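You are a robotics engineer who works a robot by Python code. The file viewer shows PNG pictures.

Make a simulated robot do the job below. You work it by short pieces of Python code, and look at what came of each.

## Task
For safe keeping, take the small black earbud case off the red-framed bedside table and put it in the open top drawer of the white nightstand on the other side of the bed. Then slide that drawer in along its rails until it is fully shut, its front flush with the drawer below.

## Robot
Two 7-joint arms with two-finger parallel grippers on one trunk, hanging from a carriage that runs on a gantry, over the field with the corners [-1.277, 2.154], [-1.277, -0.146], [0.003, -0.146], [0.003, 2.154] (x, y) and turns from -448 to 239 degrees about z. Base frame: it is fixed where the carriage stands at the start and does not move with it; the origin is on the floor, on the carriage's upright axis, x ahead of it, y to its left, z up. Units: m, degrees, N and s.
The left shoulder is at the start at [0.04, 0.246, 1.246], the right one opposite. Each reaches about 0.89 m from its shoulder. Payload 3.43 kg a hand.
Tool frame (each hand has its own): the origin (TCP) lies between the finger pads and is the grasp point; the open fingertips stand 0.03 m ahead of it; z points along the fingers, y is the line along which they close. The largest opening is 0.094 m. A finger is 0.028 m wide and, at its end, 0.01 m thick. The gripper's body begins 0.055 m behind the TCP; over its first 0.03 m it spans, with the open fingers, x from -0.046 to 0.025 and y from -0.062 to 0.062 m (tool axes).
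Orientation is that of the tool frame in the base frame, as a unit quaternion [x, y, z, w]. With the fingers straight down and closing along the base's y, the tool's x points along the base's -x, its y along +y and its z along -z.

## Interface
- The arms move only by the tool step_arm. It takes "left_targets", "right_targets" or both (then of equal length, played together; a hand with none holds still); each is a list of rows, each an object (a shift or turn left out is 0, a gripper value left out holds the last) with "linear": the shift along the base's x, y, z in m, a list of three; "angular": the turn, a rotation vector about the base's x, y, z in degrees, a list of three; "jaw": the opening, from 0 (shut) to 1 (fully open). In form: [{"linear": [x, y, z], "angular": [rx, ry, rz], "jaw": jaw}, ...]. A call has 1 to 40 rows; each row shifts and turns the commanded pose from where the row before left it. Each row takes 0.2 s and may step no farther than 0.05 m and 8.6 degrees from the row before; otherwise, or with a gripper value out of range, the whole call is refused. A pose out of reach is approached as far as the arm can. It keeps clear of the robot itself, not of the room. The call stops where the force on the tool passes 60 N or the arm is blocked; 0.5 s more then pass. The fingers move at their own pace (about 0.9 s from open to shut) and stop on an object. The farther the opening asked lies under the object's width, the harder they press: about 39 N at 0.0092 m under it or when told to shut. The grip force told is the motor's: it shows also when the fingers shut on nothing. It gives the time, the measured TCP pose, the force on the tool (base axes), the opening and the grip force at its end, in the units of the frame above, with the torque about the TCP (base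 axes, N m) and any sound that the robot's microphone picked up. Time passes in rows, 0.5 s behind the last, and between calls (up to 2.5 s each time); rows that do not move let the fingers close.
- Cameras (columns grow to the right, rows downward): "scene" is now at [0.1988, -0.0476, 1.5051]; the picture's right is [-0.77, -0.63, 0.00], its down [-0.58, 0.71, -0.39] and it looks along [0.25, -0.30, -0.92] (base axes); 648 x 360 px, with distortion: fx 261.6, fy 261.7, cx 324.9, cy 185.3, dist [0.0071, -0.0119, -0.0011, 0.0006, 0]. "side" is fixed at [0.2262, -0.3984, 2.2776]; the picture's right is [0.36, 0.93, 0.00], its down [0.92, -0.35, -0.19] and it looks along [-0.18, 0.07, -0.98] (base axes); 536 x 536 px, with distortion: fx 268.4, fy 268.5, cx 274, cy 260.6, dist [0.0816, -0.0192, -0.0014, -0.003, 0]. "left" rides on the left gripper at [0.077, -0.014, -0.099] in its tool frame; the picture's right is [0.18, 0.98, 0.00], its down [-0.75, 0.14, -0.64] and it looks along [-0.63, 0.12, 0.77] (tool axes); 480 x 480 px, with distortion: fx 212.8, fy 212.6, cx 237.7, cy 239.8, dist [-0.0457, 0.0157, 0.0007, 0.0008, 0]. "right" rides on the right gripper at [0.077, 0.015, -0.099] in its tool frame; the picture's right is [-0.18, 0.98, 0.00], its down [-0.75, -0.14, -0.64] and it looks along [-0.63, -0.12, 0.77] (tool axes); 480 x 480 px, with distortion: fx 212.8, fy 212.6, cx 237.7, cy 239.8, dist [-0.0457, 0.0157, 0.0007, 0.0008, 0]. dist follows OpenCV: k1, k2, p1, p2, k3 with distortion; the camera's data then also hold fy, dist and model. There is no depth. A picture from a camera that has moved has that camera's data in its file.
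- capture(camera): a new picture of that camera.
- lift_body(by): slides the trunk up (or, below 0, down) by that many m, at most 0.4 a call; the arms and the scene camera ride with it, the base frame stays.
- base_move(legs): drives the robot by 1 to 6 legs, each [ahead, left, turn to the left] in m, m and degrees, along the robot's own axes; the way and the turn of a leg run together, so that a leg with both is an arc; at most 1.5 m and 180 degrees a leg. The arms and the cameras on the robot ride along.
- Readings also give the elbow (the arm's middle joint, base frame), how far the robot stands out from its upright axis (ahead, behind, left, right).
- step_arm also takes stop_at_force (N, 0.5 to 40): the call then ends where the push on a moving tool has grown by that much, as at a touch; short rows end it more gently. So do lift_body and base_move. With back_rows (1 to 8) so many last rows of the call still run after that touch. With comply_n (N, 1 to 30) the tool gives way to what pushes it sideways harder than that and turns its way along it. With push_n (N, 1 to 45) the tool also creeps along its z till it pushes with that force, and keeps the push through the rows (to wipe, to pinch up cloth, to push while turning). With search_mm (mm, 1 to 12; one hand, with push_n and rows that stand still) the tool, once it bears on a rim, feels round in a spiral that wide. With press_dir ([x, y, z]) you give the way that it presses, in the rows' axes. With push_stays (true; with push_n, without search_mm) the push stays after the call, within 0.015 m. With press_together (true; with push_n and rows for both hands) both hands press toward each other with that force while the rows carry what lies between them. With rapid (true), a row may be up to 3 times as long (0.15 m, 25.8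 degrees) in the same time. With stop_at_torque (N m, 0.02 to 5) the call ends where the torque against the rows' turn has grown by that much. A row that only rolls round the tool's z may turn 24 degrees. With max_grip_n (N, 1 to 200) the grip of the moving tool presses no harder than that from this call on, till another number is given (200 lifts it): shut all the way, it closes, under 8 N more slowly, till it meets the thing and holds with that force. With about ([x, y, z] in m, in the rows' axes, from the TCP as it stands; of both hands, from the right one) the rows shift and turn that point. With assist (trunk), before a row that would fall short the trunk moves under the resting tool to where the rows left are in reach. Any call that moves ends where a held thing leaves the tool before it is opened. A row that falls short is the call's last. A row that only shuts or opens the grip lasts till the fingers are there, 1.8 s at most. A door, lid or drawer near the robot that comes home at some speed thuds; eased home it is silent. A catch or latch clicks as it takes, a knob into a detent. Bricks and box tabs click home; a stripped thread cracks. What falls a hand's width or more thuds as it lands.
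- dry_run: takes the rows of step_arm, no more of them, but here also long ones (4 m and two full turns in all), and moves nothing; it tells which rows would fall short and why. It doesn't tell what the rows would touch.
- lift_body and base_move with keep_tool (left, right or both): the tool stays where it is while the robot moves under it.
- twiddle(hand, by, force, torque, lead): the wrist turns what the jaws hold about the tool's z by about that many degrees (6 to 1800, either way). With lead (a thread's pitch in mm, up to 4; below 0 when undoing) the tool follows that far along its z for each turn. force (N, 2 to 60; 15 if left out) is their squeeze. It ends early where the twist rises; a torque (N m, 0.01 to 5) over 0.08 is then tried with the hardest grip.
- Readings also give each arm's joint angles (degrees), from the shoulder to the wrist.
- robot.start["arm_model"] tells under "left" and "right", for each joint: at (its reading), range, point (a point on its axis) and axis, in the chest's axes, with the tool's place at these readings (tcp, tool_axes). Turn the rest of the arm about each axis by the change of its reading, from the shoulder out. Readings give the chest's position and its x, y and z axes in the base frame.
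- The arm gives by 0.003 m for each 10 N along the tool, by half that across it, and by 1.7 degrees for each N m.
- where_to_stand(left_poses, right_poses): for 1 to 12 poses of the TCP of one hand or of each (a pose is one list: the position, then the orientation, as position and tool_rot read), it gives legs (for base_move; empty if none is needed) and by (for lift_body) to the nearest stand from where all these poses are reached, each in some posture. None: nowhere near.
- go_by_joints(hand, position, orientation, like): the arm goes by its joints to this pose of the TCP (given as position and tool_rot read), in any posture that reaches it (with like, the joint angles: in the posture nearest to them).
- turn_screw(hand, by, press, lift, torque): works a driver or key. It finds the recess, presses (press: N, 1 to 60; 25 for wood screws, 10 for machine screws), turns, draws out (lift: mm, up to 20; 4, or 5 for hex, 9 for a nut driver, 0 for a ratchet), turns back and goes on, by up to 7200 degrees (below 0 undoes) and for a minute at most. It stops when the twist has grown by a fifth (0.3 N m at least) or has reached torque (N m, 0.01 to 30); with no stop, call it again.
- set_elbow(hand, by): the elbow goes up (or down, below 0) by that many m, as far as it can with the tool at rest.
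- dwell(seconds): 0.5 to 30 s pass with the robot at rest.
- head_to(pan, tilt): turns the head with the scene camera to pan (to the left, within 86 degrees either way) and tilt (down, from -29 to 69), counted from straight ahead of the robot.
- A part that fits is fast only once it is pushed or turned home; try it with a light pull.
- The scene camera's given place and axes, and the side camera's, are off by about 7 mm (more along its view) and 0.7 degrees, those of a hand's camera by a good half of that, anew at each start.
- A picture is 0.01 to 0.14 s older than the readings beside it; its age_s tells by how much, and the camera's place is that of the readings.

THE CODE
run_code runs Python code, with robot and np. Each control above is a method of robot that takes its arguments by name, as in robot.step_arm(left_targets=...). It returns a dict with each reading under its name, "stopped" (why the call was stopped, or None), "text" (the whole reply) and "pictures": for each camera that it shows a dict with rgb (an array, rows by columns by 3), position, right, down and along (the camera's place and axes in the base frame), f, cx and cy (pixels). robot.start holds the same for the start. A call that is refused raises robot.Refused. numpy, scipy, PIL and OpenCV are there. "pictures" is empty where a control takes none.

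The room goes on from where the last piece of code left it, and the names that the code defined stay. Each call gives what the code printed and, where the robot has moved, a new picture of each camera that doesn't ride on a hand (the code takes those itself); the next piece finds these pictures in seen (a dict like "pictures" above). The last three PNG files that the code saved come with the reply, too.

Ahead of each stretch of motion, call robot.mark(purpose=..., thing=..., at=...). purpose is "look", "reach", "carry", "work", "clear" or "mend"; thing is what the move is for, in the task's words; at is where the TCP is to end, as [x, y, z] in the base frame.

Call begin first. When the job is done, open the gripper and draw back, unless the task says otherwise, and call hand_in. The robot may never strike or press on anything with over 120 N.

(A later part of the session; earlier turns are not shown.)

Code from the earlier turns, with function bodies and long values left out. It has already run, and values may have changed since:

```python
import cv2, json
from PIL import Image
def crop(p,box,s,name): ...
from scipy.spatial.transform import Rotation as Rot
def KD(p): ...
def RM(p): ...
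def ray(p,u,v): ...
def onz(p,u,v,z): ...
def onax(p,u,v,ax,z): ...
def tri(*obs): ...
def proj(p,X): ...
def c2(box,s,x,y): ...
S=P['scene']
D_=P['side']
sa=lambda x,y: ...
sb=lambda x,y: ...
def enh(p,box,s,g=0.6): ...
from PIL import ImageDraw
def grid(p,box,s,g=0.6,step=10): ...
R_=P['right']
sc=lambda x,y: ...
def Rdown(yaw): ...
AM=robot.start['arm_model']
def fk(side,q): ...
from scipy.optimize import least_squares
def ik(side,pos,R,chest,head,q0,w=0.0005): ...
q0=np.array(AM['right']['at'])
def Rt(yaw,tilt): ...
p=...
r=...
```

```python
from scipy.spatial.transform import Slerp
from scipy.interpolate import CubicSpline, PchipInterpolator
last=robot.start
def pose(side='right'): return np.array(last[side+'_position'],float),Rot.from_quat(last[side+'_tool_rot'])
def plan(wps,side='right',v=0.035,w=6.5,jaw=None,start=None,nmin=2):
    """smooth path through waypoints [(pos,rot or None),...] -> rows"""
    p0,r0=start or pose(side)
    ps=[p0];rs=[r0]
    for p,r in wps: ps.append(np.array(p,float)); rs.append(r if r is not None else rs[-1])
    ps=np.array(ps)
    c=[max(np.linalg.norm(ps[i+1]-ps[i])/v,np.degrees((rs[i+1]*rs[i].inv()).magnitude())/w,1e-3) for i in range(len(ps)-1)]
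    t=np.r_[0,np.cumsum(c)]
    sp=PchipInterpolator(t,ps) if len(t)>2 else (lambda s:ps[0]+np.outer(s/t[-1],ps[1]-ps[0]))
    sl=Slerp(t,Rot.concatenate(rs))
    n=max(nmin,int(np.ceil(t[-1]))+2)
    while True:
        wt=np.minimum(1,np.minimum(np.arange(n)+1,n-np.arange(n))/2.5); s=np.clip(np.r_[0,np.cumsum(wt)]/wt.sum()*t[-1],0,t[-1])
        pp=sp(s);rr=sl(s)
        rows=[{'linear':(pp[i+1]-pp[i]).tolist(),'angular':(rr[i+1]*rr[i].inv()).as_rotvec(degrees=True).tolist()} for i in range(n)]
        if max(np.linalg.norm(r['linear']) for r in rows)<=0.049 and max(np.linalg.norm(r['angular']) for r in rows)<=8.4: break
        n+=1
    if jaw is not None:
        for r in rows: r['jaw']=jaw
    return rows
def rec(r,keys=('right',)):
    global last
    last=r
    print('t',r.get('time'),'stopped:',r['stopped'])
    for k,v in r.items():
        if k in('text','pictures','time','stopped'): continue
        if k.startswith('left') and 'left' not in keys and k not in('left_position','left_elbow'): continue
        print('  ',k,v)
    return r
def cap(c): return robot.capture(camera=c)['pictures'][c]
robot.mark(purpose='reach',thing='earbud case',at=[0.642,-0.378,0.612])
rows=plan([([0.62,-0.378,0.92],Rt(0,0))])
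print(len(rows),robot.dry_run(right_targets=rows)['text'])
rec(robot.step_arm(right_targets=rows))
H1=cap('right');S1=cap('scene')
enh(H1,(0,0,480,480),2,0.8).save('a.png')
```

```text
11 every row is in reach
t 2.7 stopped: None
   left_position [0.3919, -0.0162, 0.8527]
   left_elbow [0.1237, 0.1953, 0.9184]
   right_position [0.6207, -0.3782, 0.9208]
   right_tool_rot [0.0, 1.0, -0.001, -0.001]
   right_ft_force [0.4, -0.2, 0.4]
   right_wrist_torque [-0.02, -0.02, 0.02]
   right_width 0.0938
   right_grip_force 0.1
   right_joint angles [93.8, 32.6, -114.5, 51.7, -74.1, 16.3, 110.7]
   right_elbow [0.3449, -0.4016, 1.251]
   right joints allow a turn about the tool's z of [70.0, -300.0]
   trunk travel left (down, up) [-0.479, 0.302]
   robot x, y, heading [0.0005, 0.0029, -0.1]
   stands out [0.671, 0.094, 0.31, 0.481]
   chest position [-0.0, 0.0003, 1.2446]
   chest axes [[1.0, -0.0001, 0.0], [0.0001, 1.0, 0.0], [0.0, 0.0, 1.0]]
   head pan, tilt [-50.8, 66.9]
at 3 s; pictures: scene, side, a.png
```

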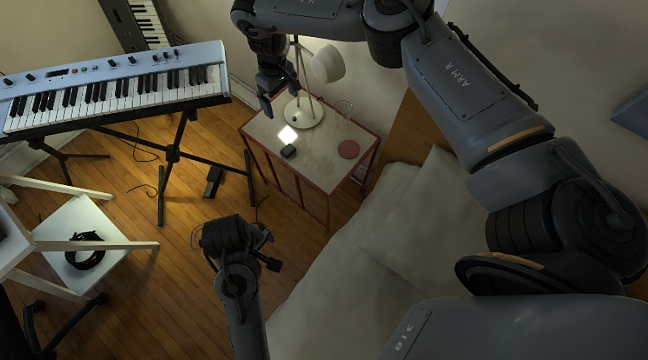

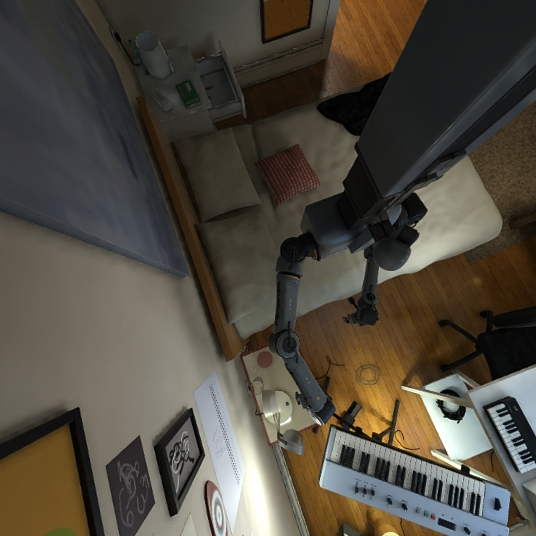

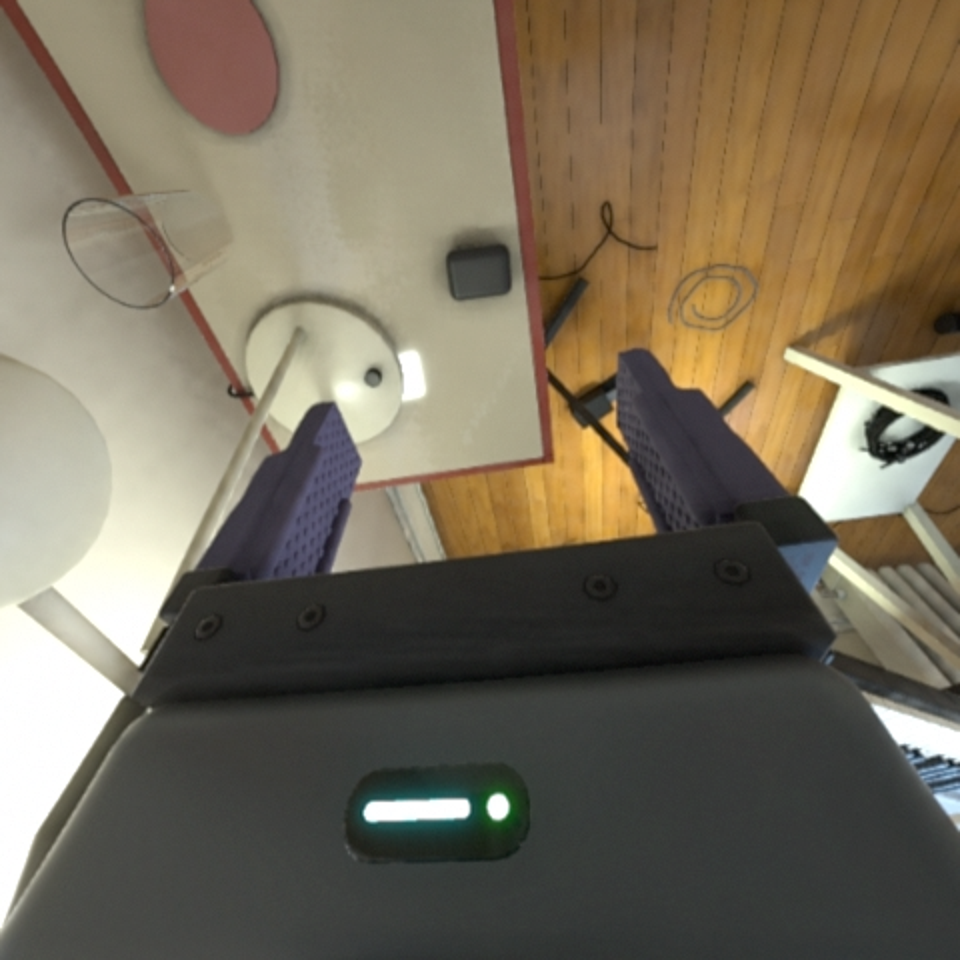

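```python
print('shade edge',onz(H1,56,238,0.92),onz(H1,56,238,0.95))
print('case',tri((H1,239.5,135.5),(R_,244.3,267.2)))
print('corner',tri((H1,276,230.5),sb(641,662),sa(92,350)))
edge=onz(H1,56,238,0.92)
assert edge[1]<-0.47
rec(robot.lift_body(by=-0.22))
H2=cap('right')
grid(H2,(0,0,480,480),2,0.8,20).save('a.png')
```

```text
shade edge [ 0.6033 -0.4905  0.92  ] [ 0.5855 -0.4525  0.95  ]
case (array([ 0.6448, -0.3796,  0.5943]), [0.0001, 0.0001])
corner (array([ 0.8918, -0.3262,  0.576 ]), [0.0034, 0.0086, 0.0081])
t 6.0 stopped: None
   left_position [0.3919, -0.0159, 0.6341]
   left_elbow [0.1235, 0.1945, 0.7002]
   right_position [0.6202, -0.378, 0.7018]
   right_tool_rot [0.0, 1.0, -0.001, 0.0]
   right_ft_force [0.7, 0.2, 0.2]
   right_wrist_torque [0.01, -0.02, 0.01]
   right_width 0.0938
   right_grip_force 0.1
   right_joint angles [94.0, 32.8, -115.0, 52.3, -73.6, 16.4, 111.2]
   right_elbow [0.34, -0.4077, 1.0354]
   trunk travel left (down, up) [-0.259, 0.522]
   robot x, y, heading [0.0005, 0.0029, -0.1]
   stands out [0.671, 0.094, 0.31, 0.482]
   chest position [0.0006, -0.0001, 1.0266]
   chest axes [[1.0, 0.0, 0.0], [0.0, 1.0, 0.0], [0.0, 0.0, 1.0]]
   head pan, tilt [-50.8, 66.9]
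at 6 s; pictures: scene, side, a.png
```

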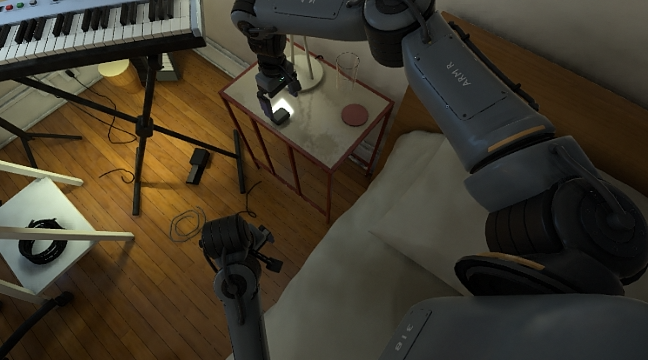

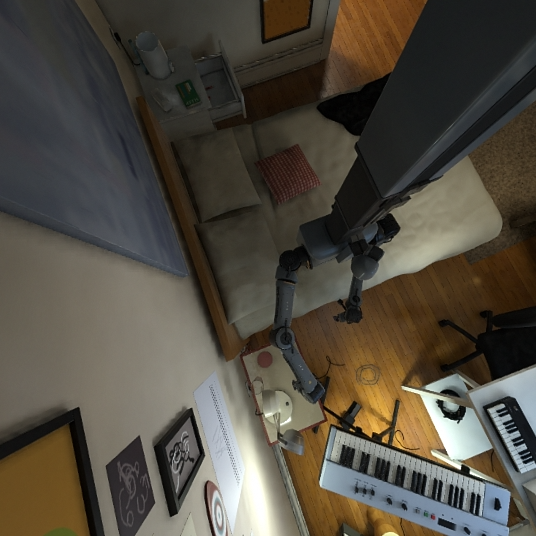

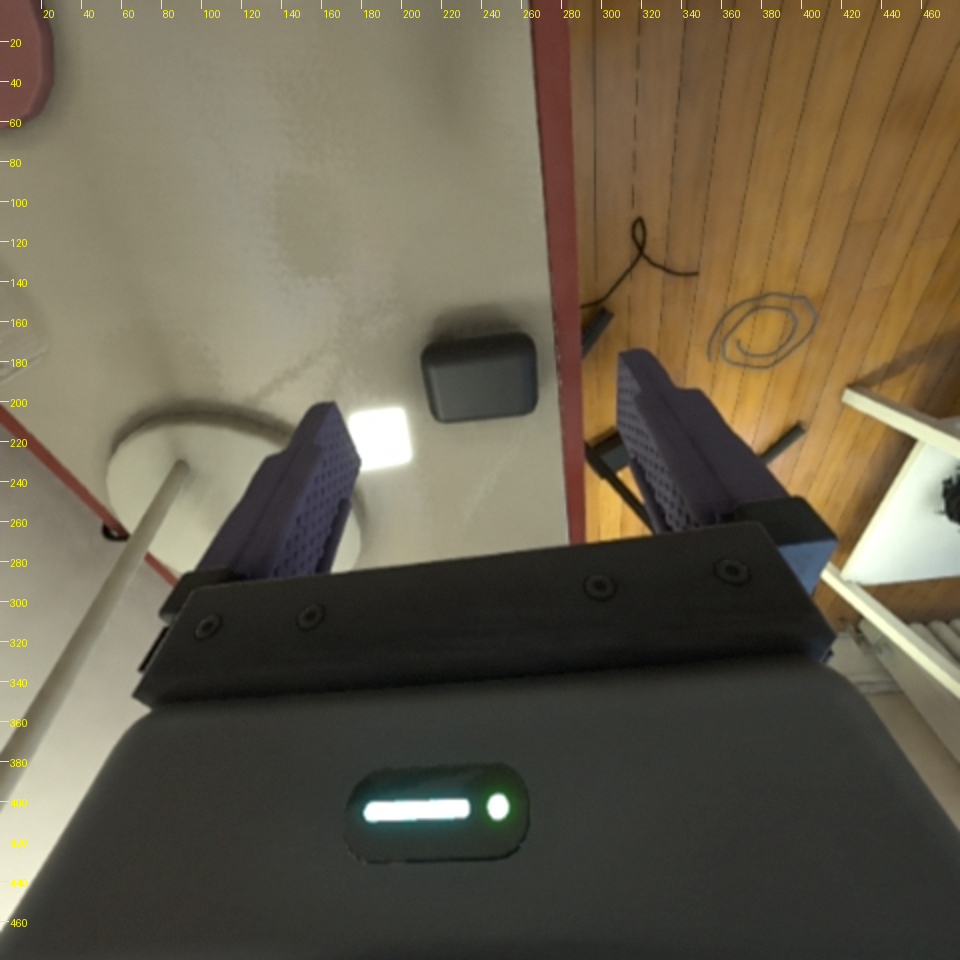

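```python
def outline(p,box,th,s=8):
    g=np.asarray(enh(p,box,s,1.0)).astype(float); v=g.mean(2); yb=g[...,0]-g[...,2]
    m=((v<th)&(yb<12)).astype(np.uint8)
    m=cv2.morphologyEx(m,cv2.MORPH_OPEN,np.ones((9,9),np.uint8))
    cs,_=cv2.findContours(m,cv2.RETR_EXTERNAL,cv2.CHAIN_APPROX_NONE); c=max(cs,key=cv2.contourArea)[:,0]
    return np.array([c2(box,s,x,y) for x,y in cv2.convexHull(c)[:,0]])
views=[(R_,(228,255,260,276),105),(H1,(218,116,260,155),95),(H2,(204,160,273,216),85)]
outs=[outline(*v) for v in views]
ang=np.linspace(0,2*np.pi,32,endpoint=False);dirs=np.c_[np.cos(ang),np.sin(ang)]
sph=np.array([[np.cos(a)*np.cos(b),np.sin(a)*np.cos(b),np.sin(b)] for a in np.linspace(0,2*np.pi,40,endpoint=False) for b in np.linspace(-np.pi/2,np.pi/2,15)])
def boxpts(x):
    c=x[:3];h=x[3:6];r=x[7]
    return Rot.from_euler('z',x[6]).apply(np.sign(sph+1e-9)*(h-r)+r*sph)+c
def f(x):
    X=boxpts(x);return np.concatenate([(proj(v[0],X)@dirs.T).max(0)-(o@dirs.T).max(0) for v,o in zip(views,outs)])
s=least_squares(f,[0.645,-0.379,0.592,0.022,0.029,0.012,0,0.008],x_scale=0.01)
print(s.x,np.degrees(s.x[6]),np.std(s.fun))
W=Image.new('RGB',(1400,600))
for i,(v,o) in enumerate(zip(views,outs)):
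    im=enh(v[0],v[1],8);d=ImageDraw.Draw(im)
    d.polygon([((u-v[1][0]+.5)*8,(w-v[1][1]+.5)*8) for u,w in o],outline=(0,255,0))
    h=cv2.convexHull(proj(v[0],boxpts(s.x)).astype(np.float32))[:,0]
    d.polygon([((u-v[1][0]+.5)*8,(w-v[1][1]+.5)*8) for u,w in h],outline=(255,0,0))
    W.paste(im,([0,300,700][i],0))
W.save('a.png')
# table frame edges for height
for name,a,b in [('inner edge',[(265,5),(284,270)],[(247.5,5),(271.5,226)])]:
    for z in (0.57,0.58,0.59): print(z,[onz(H2,*u,z)[:2] for u in a],[onz(H1,*u,z)[:2] for u in b])
```

```text
[ 0.6445 -0.3791  0.5954  0.0228  0.0291  0.0109 -0.0862  0.0107] -4.94049619267206 0.5485114508892998
0.57 [array([ 0.5123, -0.3361]), array([ 0.8089, -0.3368])] [array([ 0.4766, -0.3371]), array([ 0.8831, -0.338 ])]
0.58 [array([ 0.5137, -0.3373]), array([ 0.7973, -0.3379])] [array([ 0.4781, -0.3377]), array([ 0.8755, -0.3386])]
0.59 [array([ 0.5151, -0.3384]), array([ 0.7858, -0.339 ])] [array([ 0.4796, -0.3383]), array([ 0.868 , -0.3392])]
at 6 s; pictures: a.png
```

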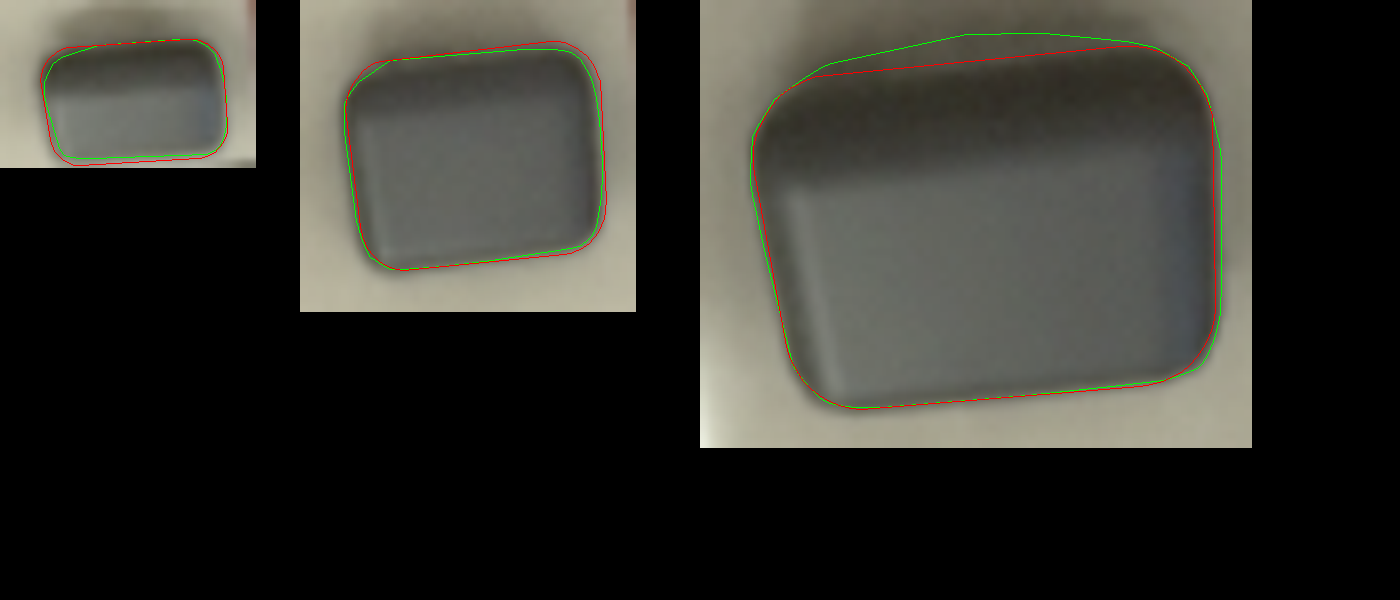

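```python
p,r=pose()
print(proj(H2,p+r.apply([[0.007,-0.047,0.03],[0.007,0.047,0.03],[-0.007,-0.047,0.03],[-0.007,0.047,0.03]])))
robot.mark(purpose='reach',thing='earbud case',at=[0.6445,-0.379,0.617])
rows=plan([([0.641,-0.379,0.668],Rt(-3.5,0)),([0.6445,-0.379,0.635],Rt(-4,0))],v=0.022)
print(len(rows),robot.dry_run(right_targets=rows+[{'linear':[0,0,-0.02]}])['text'])
rec(robot.step_arm(right_targets=rows))
p,r=pose()
rows=plan([([0.6445,-0.379,0.617],Rt(-4,0))],v=0.008)
rec(robot.step_arm(right_targets=rows,stop_at_force=4))
H3=cap('right')
grid(H3,(120,120,360,320),4,0.7,20).save('a.png')
print(proj(H3,boxpts(s.x)).min(0),proj(H3,boxpts(s.x)).max(0))
```

```text
[[168.6568 209.9126]
 [304.6183 187.071 ]
 [175.8651 225.6702]
 [304.4124 205.3441]]
6 every row is in reach
t 7.7 stopped: None
   left_position [0.3911, -0.0151, 0.6326]
   left_elbow [0.1235, 0.1945, 0.7002]
   right_position [0.6467, -0.3804, 0.6333]
   right_tool_rot [0.032, 0.999, 0.002, -0.001]
   right_ft_force [0.4, 0.1, 0.3]
   right_wrist_torque [0.04, -0.02, -0.03]
   right_width 0.0938
   right_grip_force 0.1
   right_joint angles [83.6, 19.0, -122.3, 25.2, -68.0, 27.8, 107.2]
   right_elbow [0.3637, -0.3262, 0.9732]
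   right joints allow a turn about the tool's z of [70.0, -300.0]
   trunk travel left (down, up) [-0.259, 0.522]
   robot x, y, heading [0.0005, 0.0029, -0.1]
   stands out [0.693, 0.094, 0.309, 0.443]
   chest position [0.0006, -0.0002, 1.0266]
   chest axes [[1.0, 0.0, 0.0], [0.0, 1.0, -0.0001], [0.0, 0.0001, 1.0]]
   head pan, tilt [-50.8, 66.9]
t 9.1 stopped: None
   left_position [0.391, -0.0151, 0.6325]
   left_elbow [0.1235, 0.1945, 0.7002]
   right_position [0.643, -0.3769, 0.6156]
   right_tool_rot [0.036, 0.999, -0.001, 0.001]
   right_ft_force [-0.1, 0.2, 0.3]
   right_wrist_torque [0.02, 0.0, -0.03]
   right_width 0.0938
   right_grip_force 0.0
   right_joint angles [81.9, 19.1, -120.6, 25.4, -66.8, 25.5, 108.0]
   right_elbow [0.3638, -0.3312, 0.9663]
   right joints allow a turn about the tool's z of [70.0, -300.0]
   trunk travel left (down, up) [-0.259, 0.522]
   robot x, y, heading [0.0005, 0.0029, -0.1]
   stands out [0.69, 0.094, 0.309, 0.44]
   chest position [0.0006, -0.0002, 1.0266]
   chest axes [[1.0, 0.0, 0.0], [0.0, 1.0, -0.0001], [0.0, 0.0001, 1.0]]
   head pan, tilt [-50.8, 66.9]
[189.0608 179.5022] [280.9565 249.1256]
at 9 s; pictures: scene, side, a.png
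```

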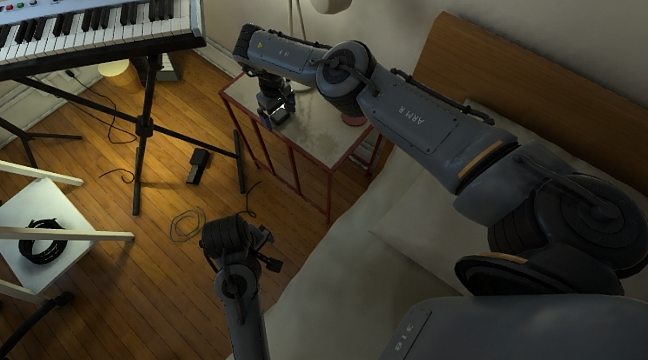

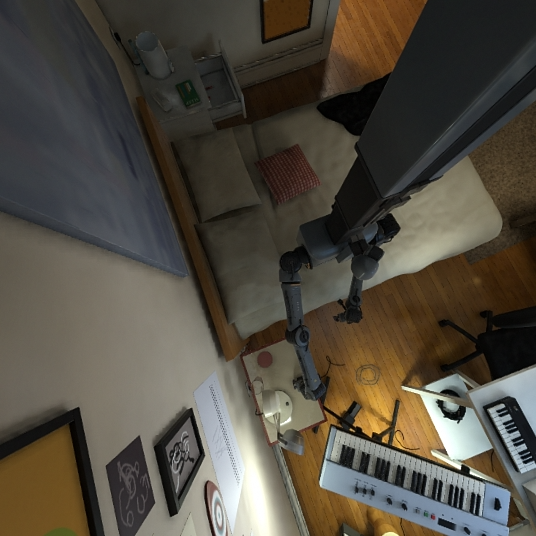

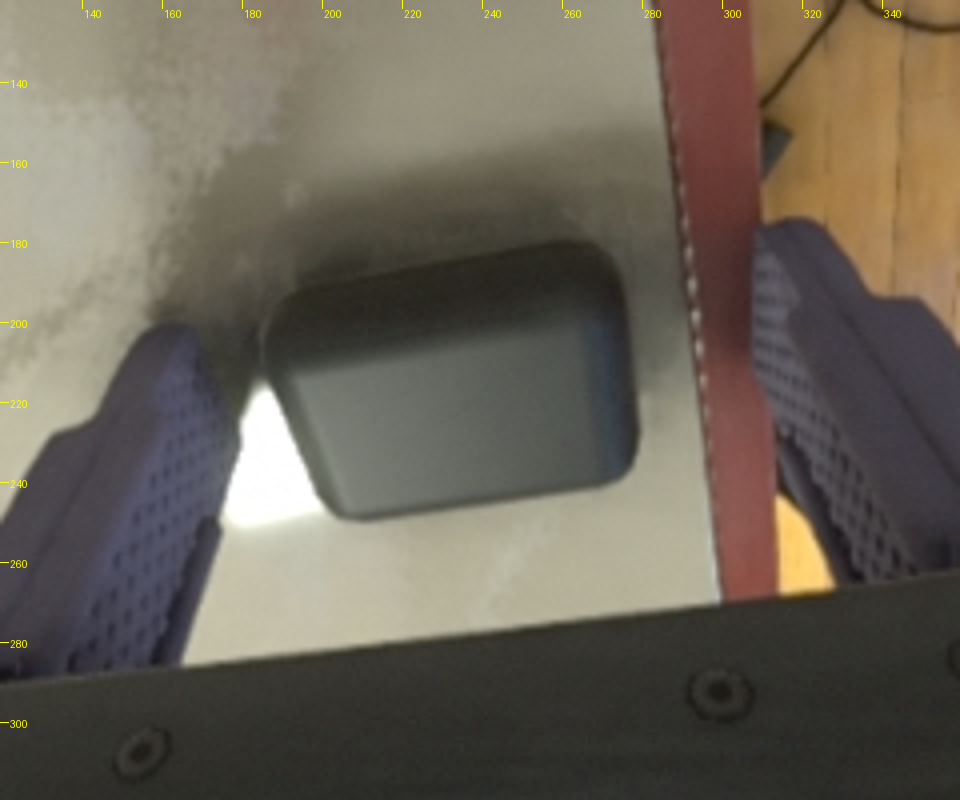

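```python
robot.mark(purpose='reach',thing='earbud case',at=[0.644,-0.38,0.6156])
rec(robot.step_arm(right_targets=[{'linear':[0.001,-0.003,0],'jaw':0.75},{'jaw':0.0},{'jaw':0.0},{'jaw':0.0}],max_grip_n=20))
H4=cap('right')
grid(H4,(120,120,360,320),4,0.7,20).save('a.png')
```

```text
t 11.6 stopped: None
   left_position [0.391, -0.0151, 0.6324]
   left_elbow [0.1243, 0.1959, 0.6982]
   right_position [0.6432, -0.3809, 0.6166]
   right_tool_rot [0.037, 0.999, -0.001, 0.002]
   right_ft_force [0.6, -0.5, -0.1]
   right_mean force [0.3, 0.17, -0.01]
   right_wrist_torque [0.03, 0.01, 0.01]
   right_width 0.0592
   right_grip_force 16.9
   right_joint angles [82.5, 19.4, -122.2, 26.2, -66.0, 26.7, 109.0]
   right_elbow [0.3619, -0.333, 0.9618]
   right joints allow a turn about the tool's z of [70.0, -300.0]
   trunk travel left (down, up) [-0.259, 0.522]
   robot x, y, heading [0.0005, 0.0029, -0.1]
   stands out [0.691, 0.094, 0.309, 0.43]
   chest position [-0.0, 0.0006, 1.0243]
   chest axes [[1.0, 0.0, 0.0], [0.0, 1.0, 0.0], [0.0, 0.0, 1.0]]
   head pan, tilt [-50.8, 66.9]
at 12 s; pictures: scene, side, a.png
```

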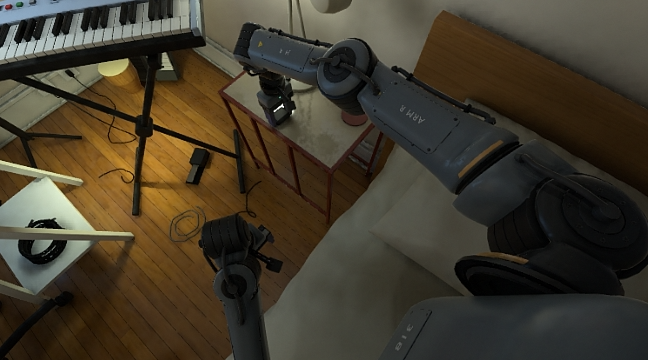

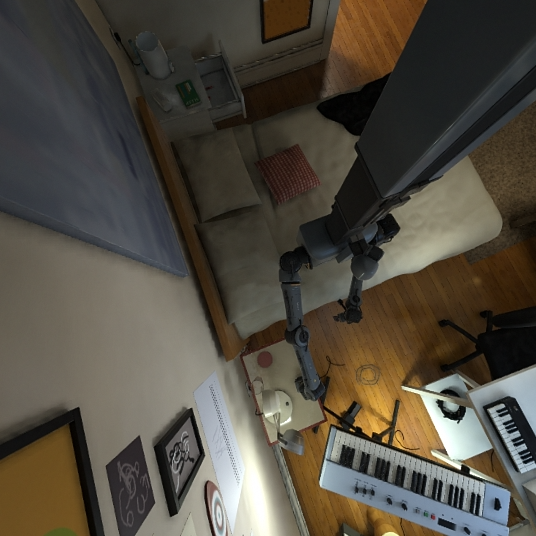

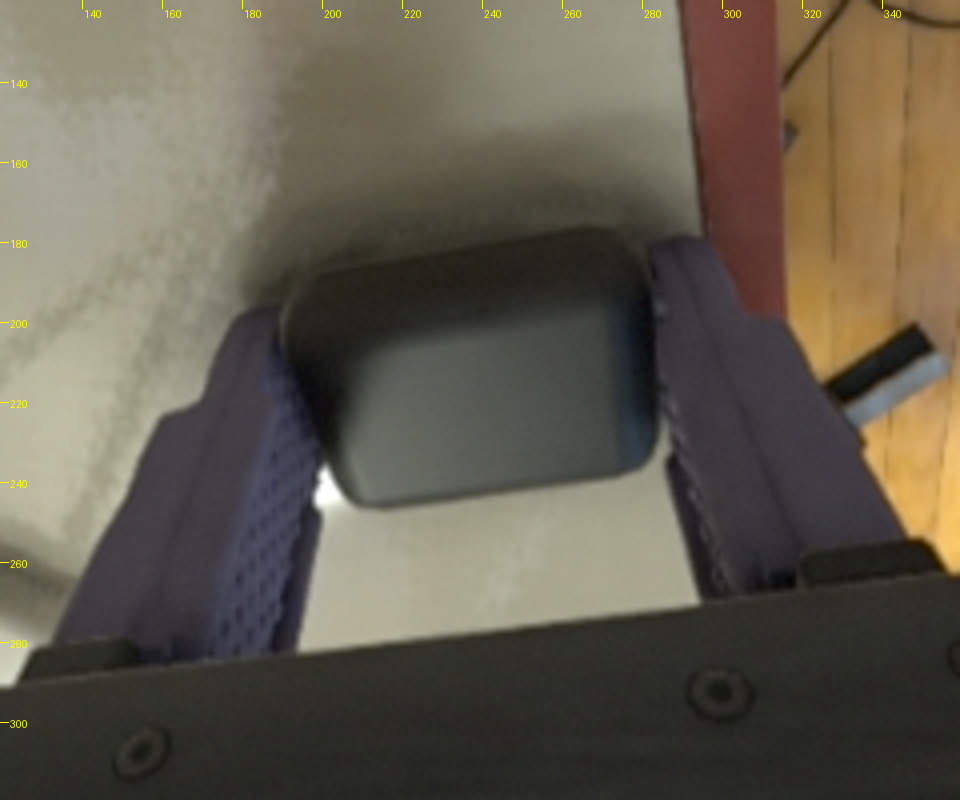

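```python
robot.mark(purpose='carry',thing='earbud case',at=[0.44,-0.30,0.84])
rec(robot.lift_body(by=0.22))
assert last['right_width']>0.05
rows=plan([([0.44,-0.30,0.84],Rt(0,0))])
print(len(rows),robot.dry_run(right_targets=rows)['text'])
rec(robot.step_arm(right_targets=rows))
H5=cap('right')
grid(H5,(120,120,360,320),3,0.7,20).save('a.png')
```

```text
t 14.9 stopped: None
   left_position [0.3918, -0.0168, 0.8517]
   left_elbow [0.1255, 0.1925, 0.9189]
   right_position [0.6439, -0.38, 0.8364]
   right_tool_rot [0.037, 0.999, -0.001, 0.002]
   right_ft_force [-0.2, 0.4, -0.3]
   right_wrist_torque [-0.01, -0.02, -0.02]
   right_width 0.0592
   right_grip_force 17.4
   right_joint angles [82.6, 19.4, -122.9, 26.6, -65.4, 27.2, 109.7]
   right_elbow [0.363, -0.3341, 1.1884]
   trunk travel left (down, up) [-0.479, 0.302]
   robot x, y, heading [0.0005, 0.0029, -0.1]
   stands out [0.691, 0.094, 0.309, 0.43]
   chest position [-0.0001, -0.0007, 1.2451]
   chest axes [[1.0, 0.0, 0.0], [0.0, 1.0, -0.0001], [0.0, 0.0001, 1.0]]
   head pan, tilt [-50.8, 66.9]
9 every row is in reach
t 17.1 stopped: None
   left_position [0.3919, -0.0166, 0.8522]
   left_elbow [0.1255, 0.1925, 0.9189]
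   right_position [0.4401, -0.3017, 0.8394]
   right_tool_rot [0.003, 1.0, 0.003, 0.0]
   right_ft_force [0.8, 0.0, -0.5]
   right_wrist_torque [0.0, 0.0, 0.0]
   right_width 0.0592
   right_grip_force 17.0
   right_joint angles [81.8, 53.7, -104.3, 103.4, -70.4, -9.3, 139.0]
   right_elbow [0.2612, -0.5018, 1.2042]
   right joints allow a turn about the tool's z of [30.0, -320.0]
   trunk travel left (down, up) [-0.479, 0.302]
   robot x, y, heading [0.0005, 0.0029, -0.1]
   stands out [0.51, 0.094, 0.309, 0.578]
   chest position [-0.0001, -0.0006, 1.2452]
   chest axes [[1.0, 0.0, 0.0], [0.0, 1.0, 0.0], [0.0, 0.0, 1.0]]
   head pan, tilt [-50.8, 66.9]
at 17 s; pictures: scene, side, a.png
```

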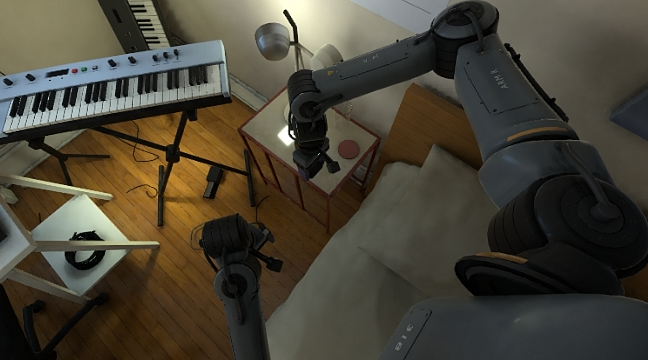

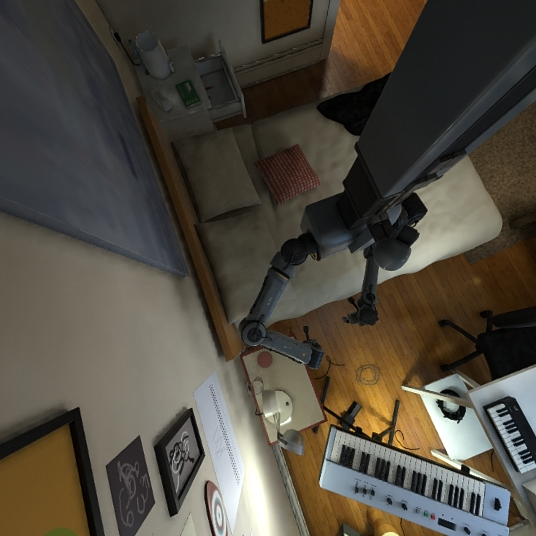

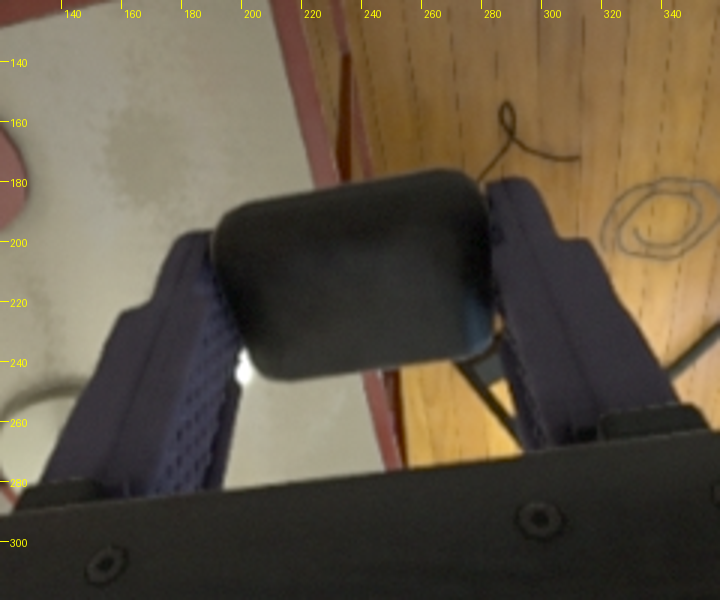

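```python
def leg(a,b):
    th=np.radians(b[2]-a[2]); d=Rot.from_euler('z',-a[2],degrees=True).apply([b[0]-a[0],b[1]-a[1],0])[:2]
    M=np.array([[np.sin(th),-(1-np.cos(th))],[1-np.cos(th),np.sin(th)]])/th
    return [*np.linalg.solve(M,d).round(4).tolist(),float(b[2]-a[2])]
def sim(a,legs):
    x=np.array(a,float);out=[]
    for l in legs:
        for i in range(100):
            h=np.radians(x[2]+l[2]/200); x=x+np.array([np.cos(h)*l[0]-np.sin(h)*l[1],np.sin(h)*l[0]+np.cos(h)*l[1],l[2]])/100; out.append(x)
    return np.array(out)
A=last['robot x, y, heading'];B=[-0.6,0.25,-35];C=[-1.17,0.27,-90]
legs=[leg(A,B),leg(B,C)];print(legs)
T=sim(A,legs);print(T[-1])
for n,pt in [('elbow',[0.261,-0.502]),('hand',[0.44,-0.30]),('lhand',[0.39,-0.016])]:
    h=np.radians(T[:,2]);X=T[:,:2]+np.c_[np.cos(h)*pt[0]-np.sin(h)*pt[1],np.sin(h)*pt[0]+np.cos(h)*pt[1]]
    print(n,X.min(0),X[-1])
robot.mark(purpose='carry',thing='earbud case',at=[-1.47,-0.17,0.84])
rec(robot.base_move(legs=legs))
H6=cap('right');L6=cap('left');S6=cap('scene');D6=cap('side')
grid(H6,(0,0,480,480),2,0.6,20).save('a.png')
grid(L6,(0,0,480,480),2,0.6,20).save('b.png')
grid(S6,(0,0,648,360),2,0.6,20).save('c.png')
```

```text
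[[-0.6572, 0.0554, -34.9], [-0.292, -0.5159, -55.0]]
[ -1.17   0.27 -90.  ]
elbow [-1.672  -0.5084] [-1.672  0.009]
hand [-1.47   -0.3416] [-1.47 -0.17]
lhand [-1.186  -0.1737] [-1.186 -0.12 ]
t 29.3 stopped: stopped in leg 2: the robot was blocked (right forearm on something outside, right, 1.17 m up); the commanded pose is now the measured one
   left_position [-1.1158, -0.1382, 0.8531]
   left_elbow [-0.9225, 0.1426, 0.9193]
   right_position [-1.3964, -0.206, 0.8408]
   right_tool_rot [0.685, 0.729, 0.002, 0.002]
   right_ft_force [-0.4, 0.2, -0.4]
   right_wrist_torque [0.0, 0.01, 0.01]
   right_width 0.0592
   right_grip_force 16.8
   right_joint angles [81.8, 53.7, -104.3, 103.5, -70.4, -9.3, 139.0]
   right_elbow [-1.608, -0.0429, 1.2057]
   the right forearm leant on something, up to 23 N 
   trunk travel left (down, up) [-0.478, 0.303]
   robot x, y, heading [-1.122, 0.251, -86.1]
   stands out [0.509, 0.094, 0.309, 0.578]
   chest position [-1.1256, 0.2536, 1.2455]
   chest axes [[0.0662, -0.9978, 0.0], [0.9978, 0.0662, 0.0], [0.0, 0.0, 1.0]]
   head pan, tilt [-50.8, 66.9]
   stops so far 1
   stopped in leg 2 the robot was blocked (right forearm on something outside, right, 1.17 m up); the commanded pose is now the measured one
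at 29 s; pictures: scene, side, a.png, b.png, c.png
```

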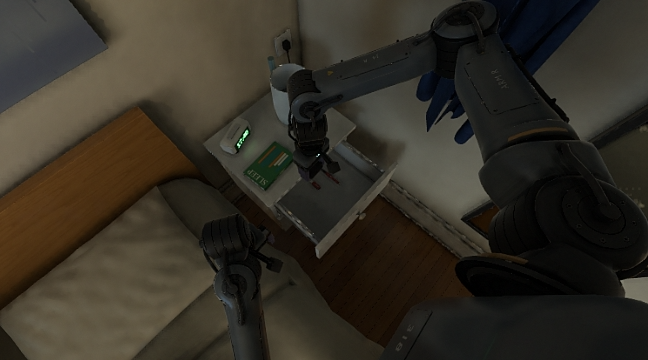

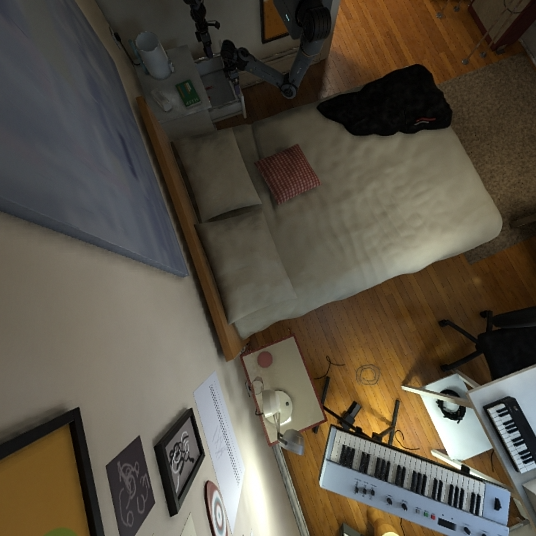

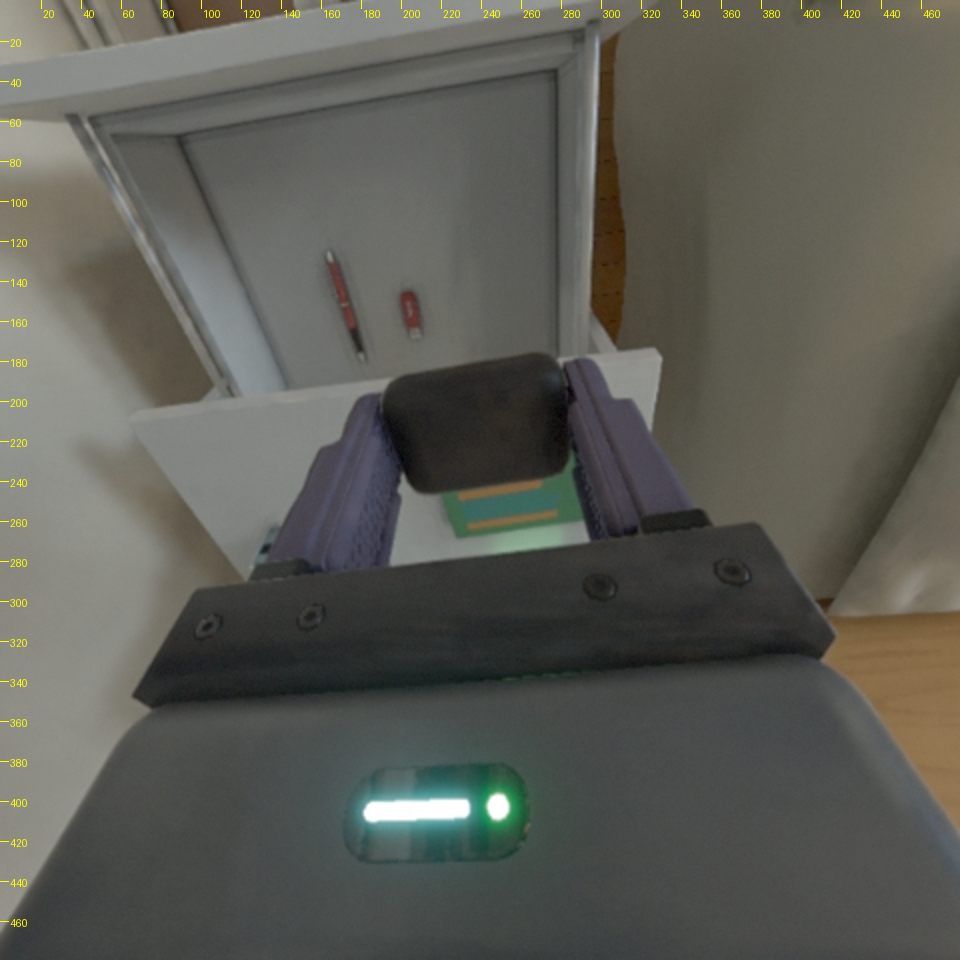

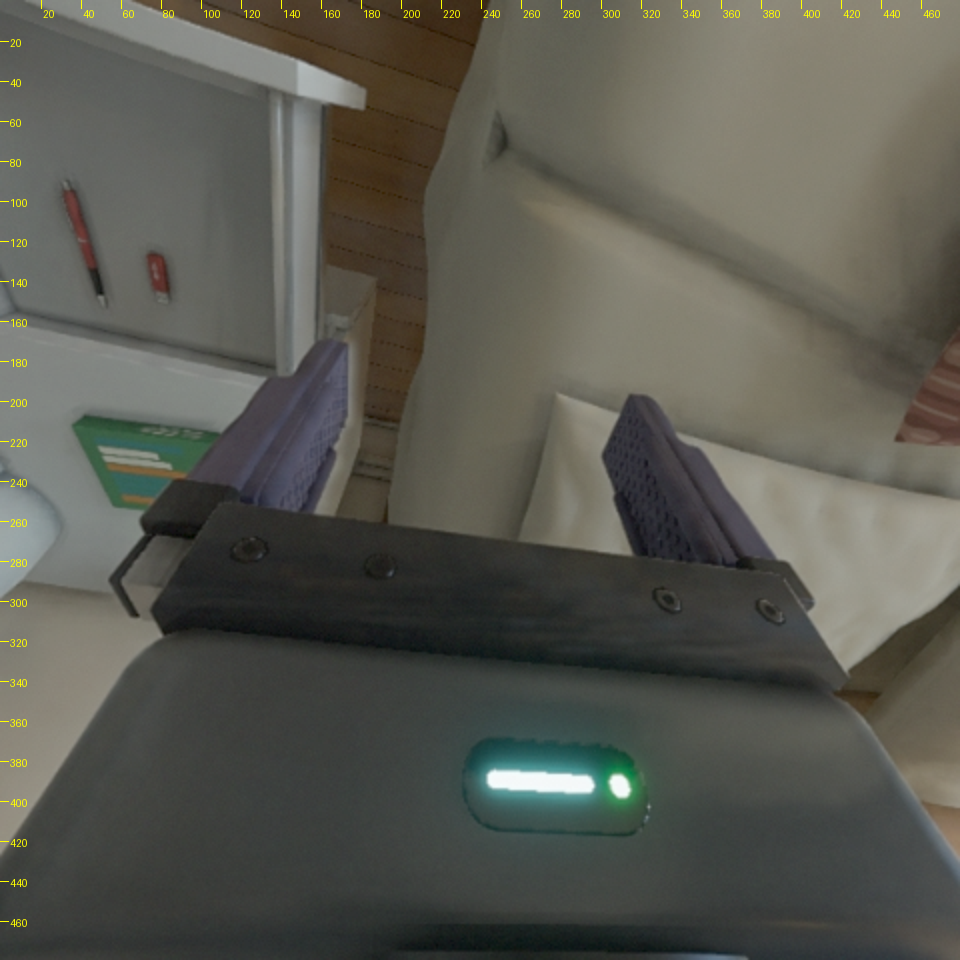

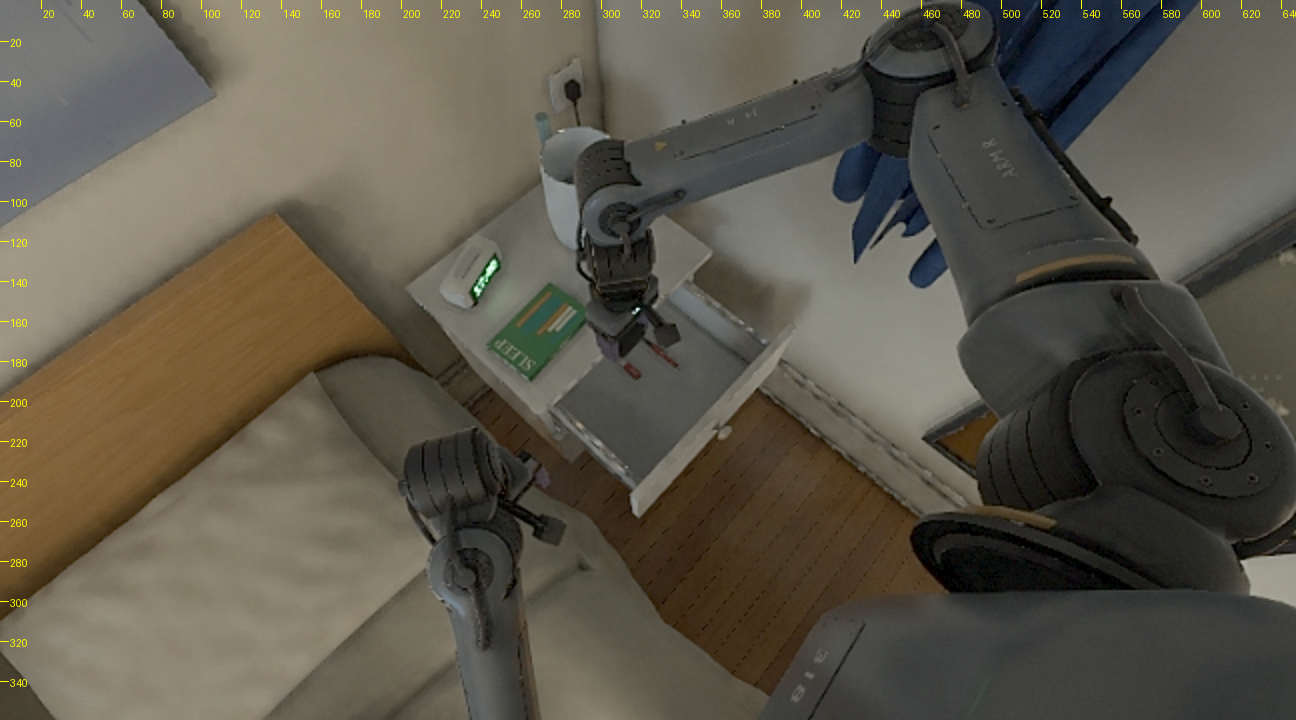

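```python
print(last['text'])
grid(S6,(240,100,420,280),6,0.55,10).save('a.png')
grid(S6,(390,0,648,170),4,0.5,10).save('b.png')
print('pen top',tri((H6,164,125),(L6,32.5,89.5),(S6,338,182.5)))
print('pen tip',tri((H6,181,180),(L6,51.5,153)))
print('usb',tri((H6,203.5,145.5),(L6,77,126),(S6,318.5,188)))
print('front top near inner corner',tri((L6,182,44),(S6,315,247)))
print('top near front corner',tri((H6,329,175),(S6,267,206)))
print('top far front corner',tri((H6,65,207),(S6,355,125)))
print('floor corner near',tri((H6,278,34),(S6,321,238)))
W=Image.new('RGB',(1300,800));W.paste(grid(H6,(0,0,340,230),3,0.6,20),(0,0));W.save('c.png')
```

```text
time: 29.3
left_position: [-1.1158, -0.1382, 0.8531]
left_tool_rot: [0.683, 0.73, 0.0, 0.001]
left_ft_force: [0.3, -0.6, 0.0]
left_wrist_torque: [0.02, 0.0, 0.0]
left_width: 0.0942
left_grip_force: 0.1
left_joint angles: [10.3, -5.5, -38.3, 103.4, 5.1, -115.0, 34.0]
left_elbow: [-0.9225, 0.1426, 0.9193]
right_position: [-1.3964, -0.206, 0.8408]
right_tool_rot: [0.685, 0.729, 0.002, 0.002]
right_ft_force: [-0.4, 0.2, -0.4]
right_wrist_torque: [0.0, 0.01, 0.01]
right_width: 0.0592
right_grip_force: 16.8
right_joint angles: [81.8, 53.7, -104.3, 103.5, -70.4, -9.3, 139.0]
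right_elbow: [-1.608, -0.0429, 1.2057]
the right forearm leant on something, up to 23 N
trunk travel left (down, up): [-0.478, 0.303]
robot x, y, heading: [-1.122, 0.251, -86.1]
stands out: [0.509, 0.094, 0.309, 0.578]
chest position: [-1.1256, 0.2536, 1.2455]
chest axes: [[0.0662, -0.9978, 0.0], [0.9978, 0.0662, 0.0], [0.0, 0.0, 1.0]]
head pan, tilt: [-50.8, 66.9]
stops so far: 1
stopped in leg 2: the robot was blocked (right forearm on something outside, right, 1.17 m up); the commanded pose is now the measured one
pen top (array([-1.5556, -0.2162,  0.4092]), [0.0088, 0.0094, 0.0162])
pen tip (array([-1.5673, -0.3522,  0.3898]), [0.0006, 0.0006])
usb (array([-1.4806, -0.2719,  0.3974]), [0.005, 0.0074, 0.0118])
front top near inner corner (array([-1.2354, -0.0718,  0.5619]), [0.0235, 0.0235])
top near front corner (array([-1.239 , -0.3104,  0.5744]), [0.0086, 0.0086])
top far front corner (array([-1.7178, -0.2905,  0.6141]), [0.009, 0.009])
floor corner near (array([-1.3095, -0.0994,  0.4735]), [0.0069, 0.0069])
at 29 s; pictures: a.png, b.png, c.png
```

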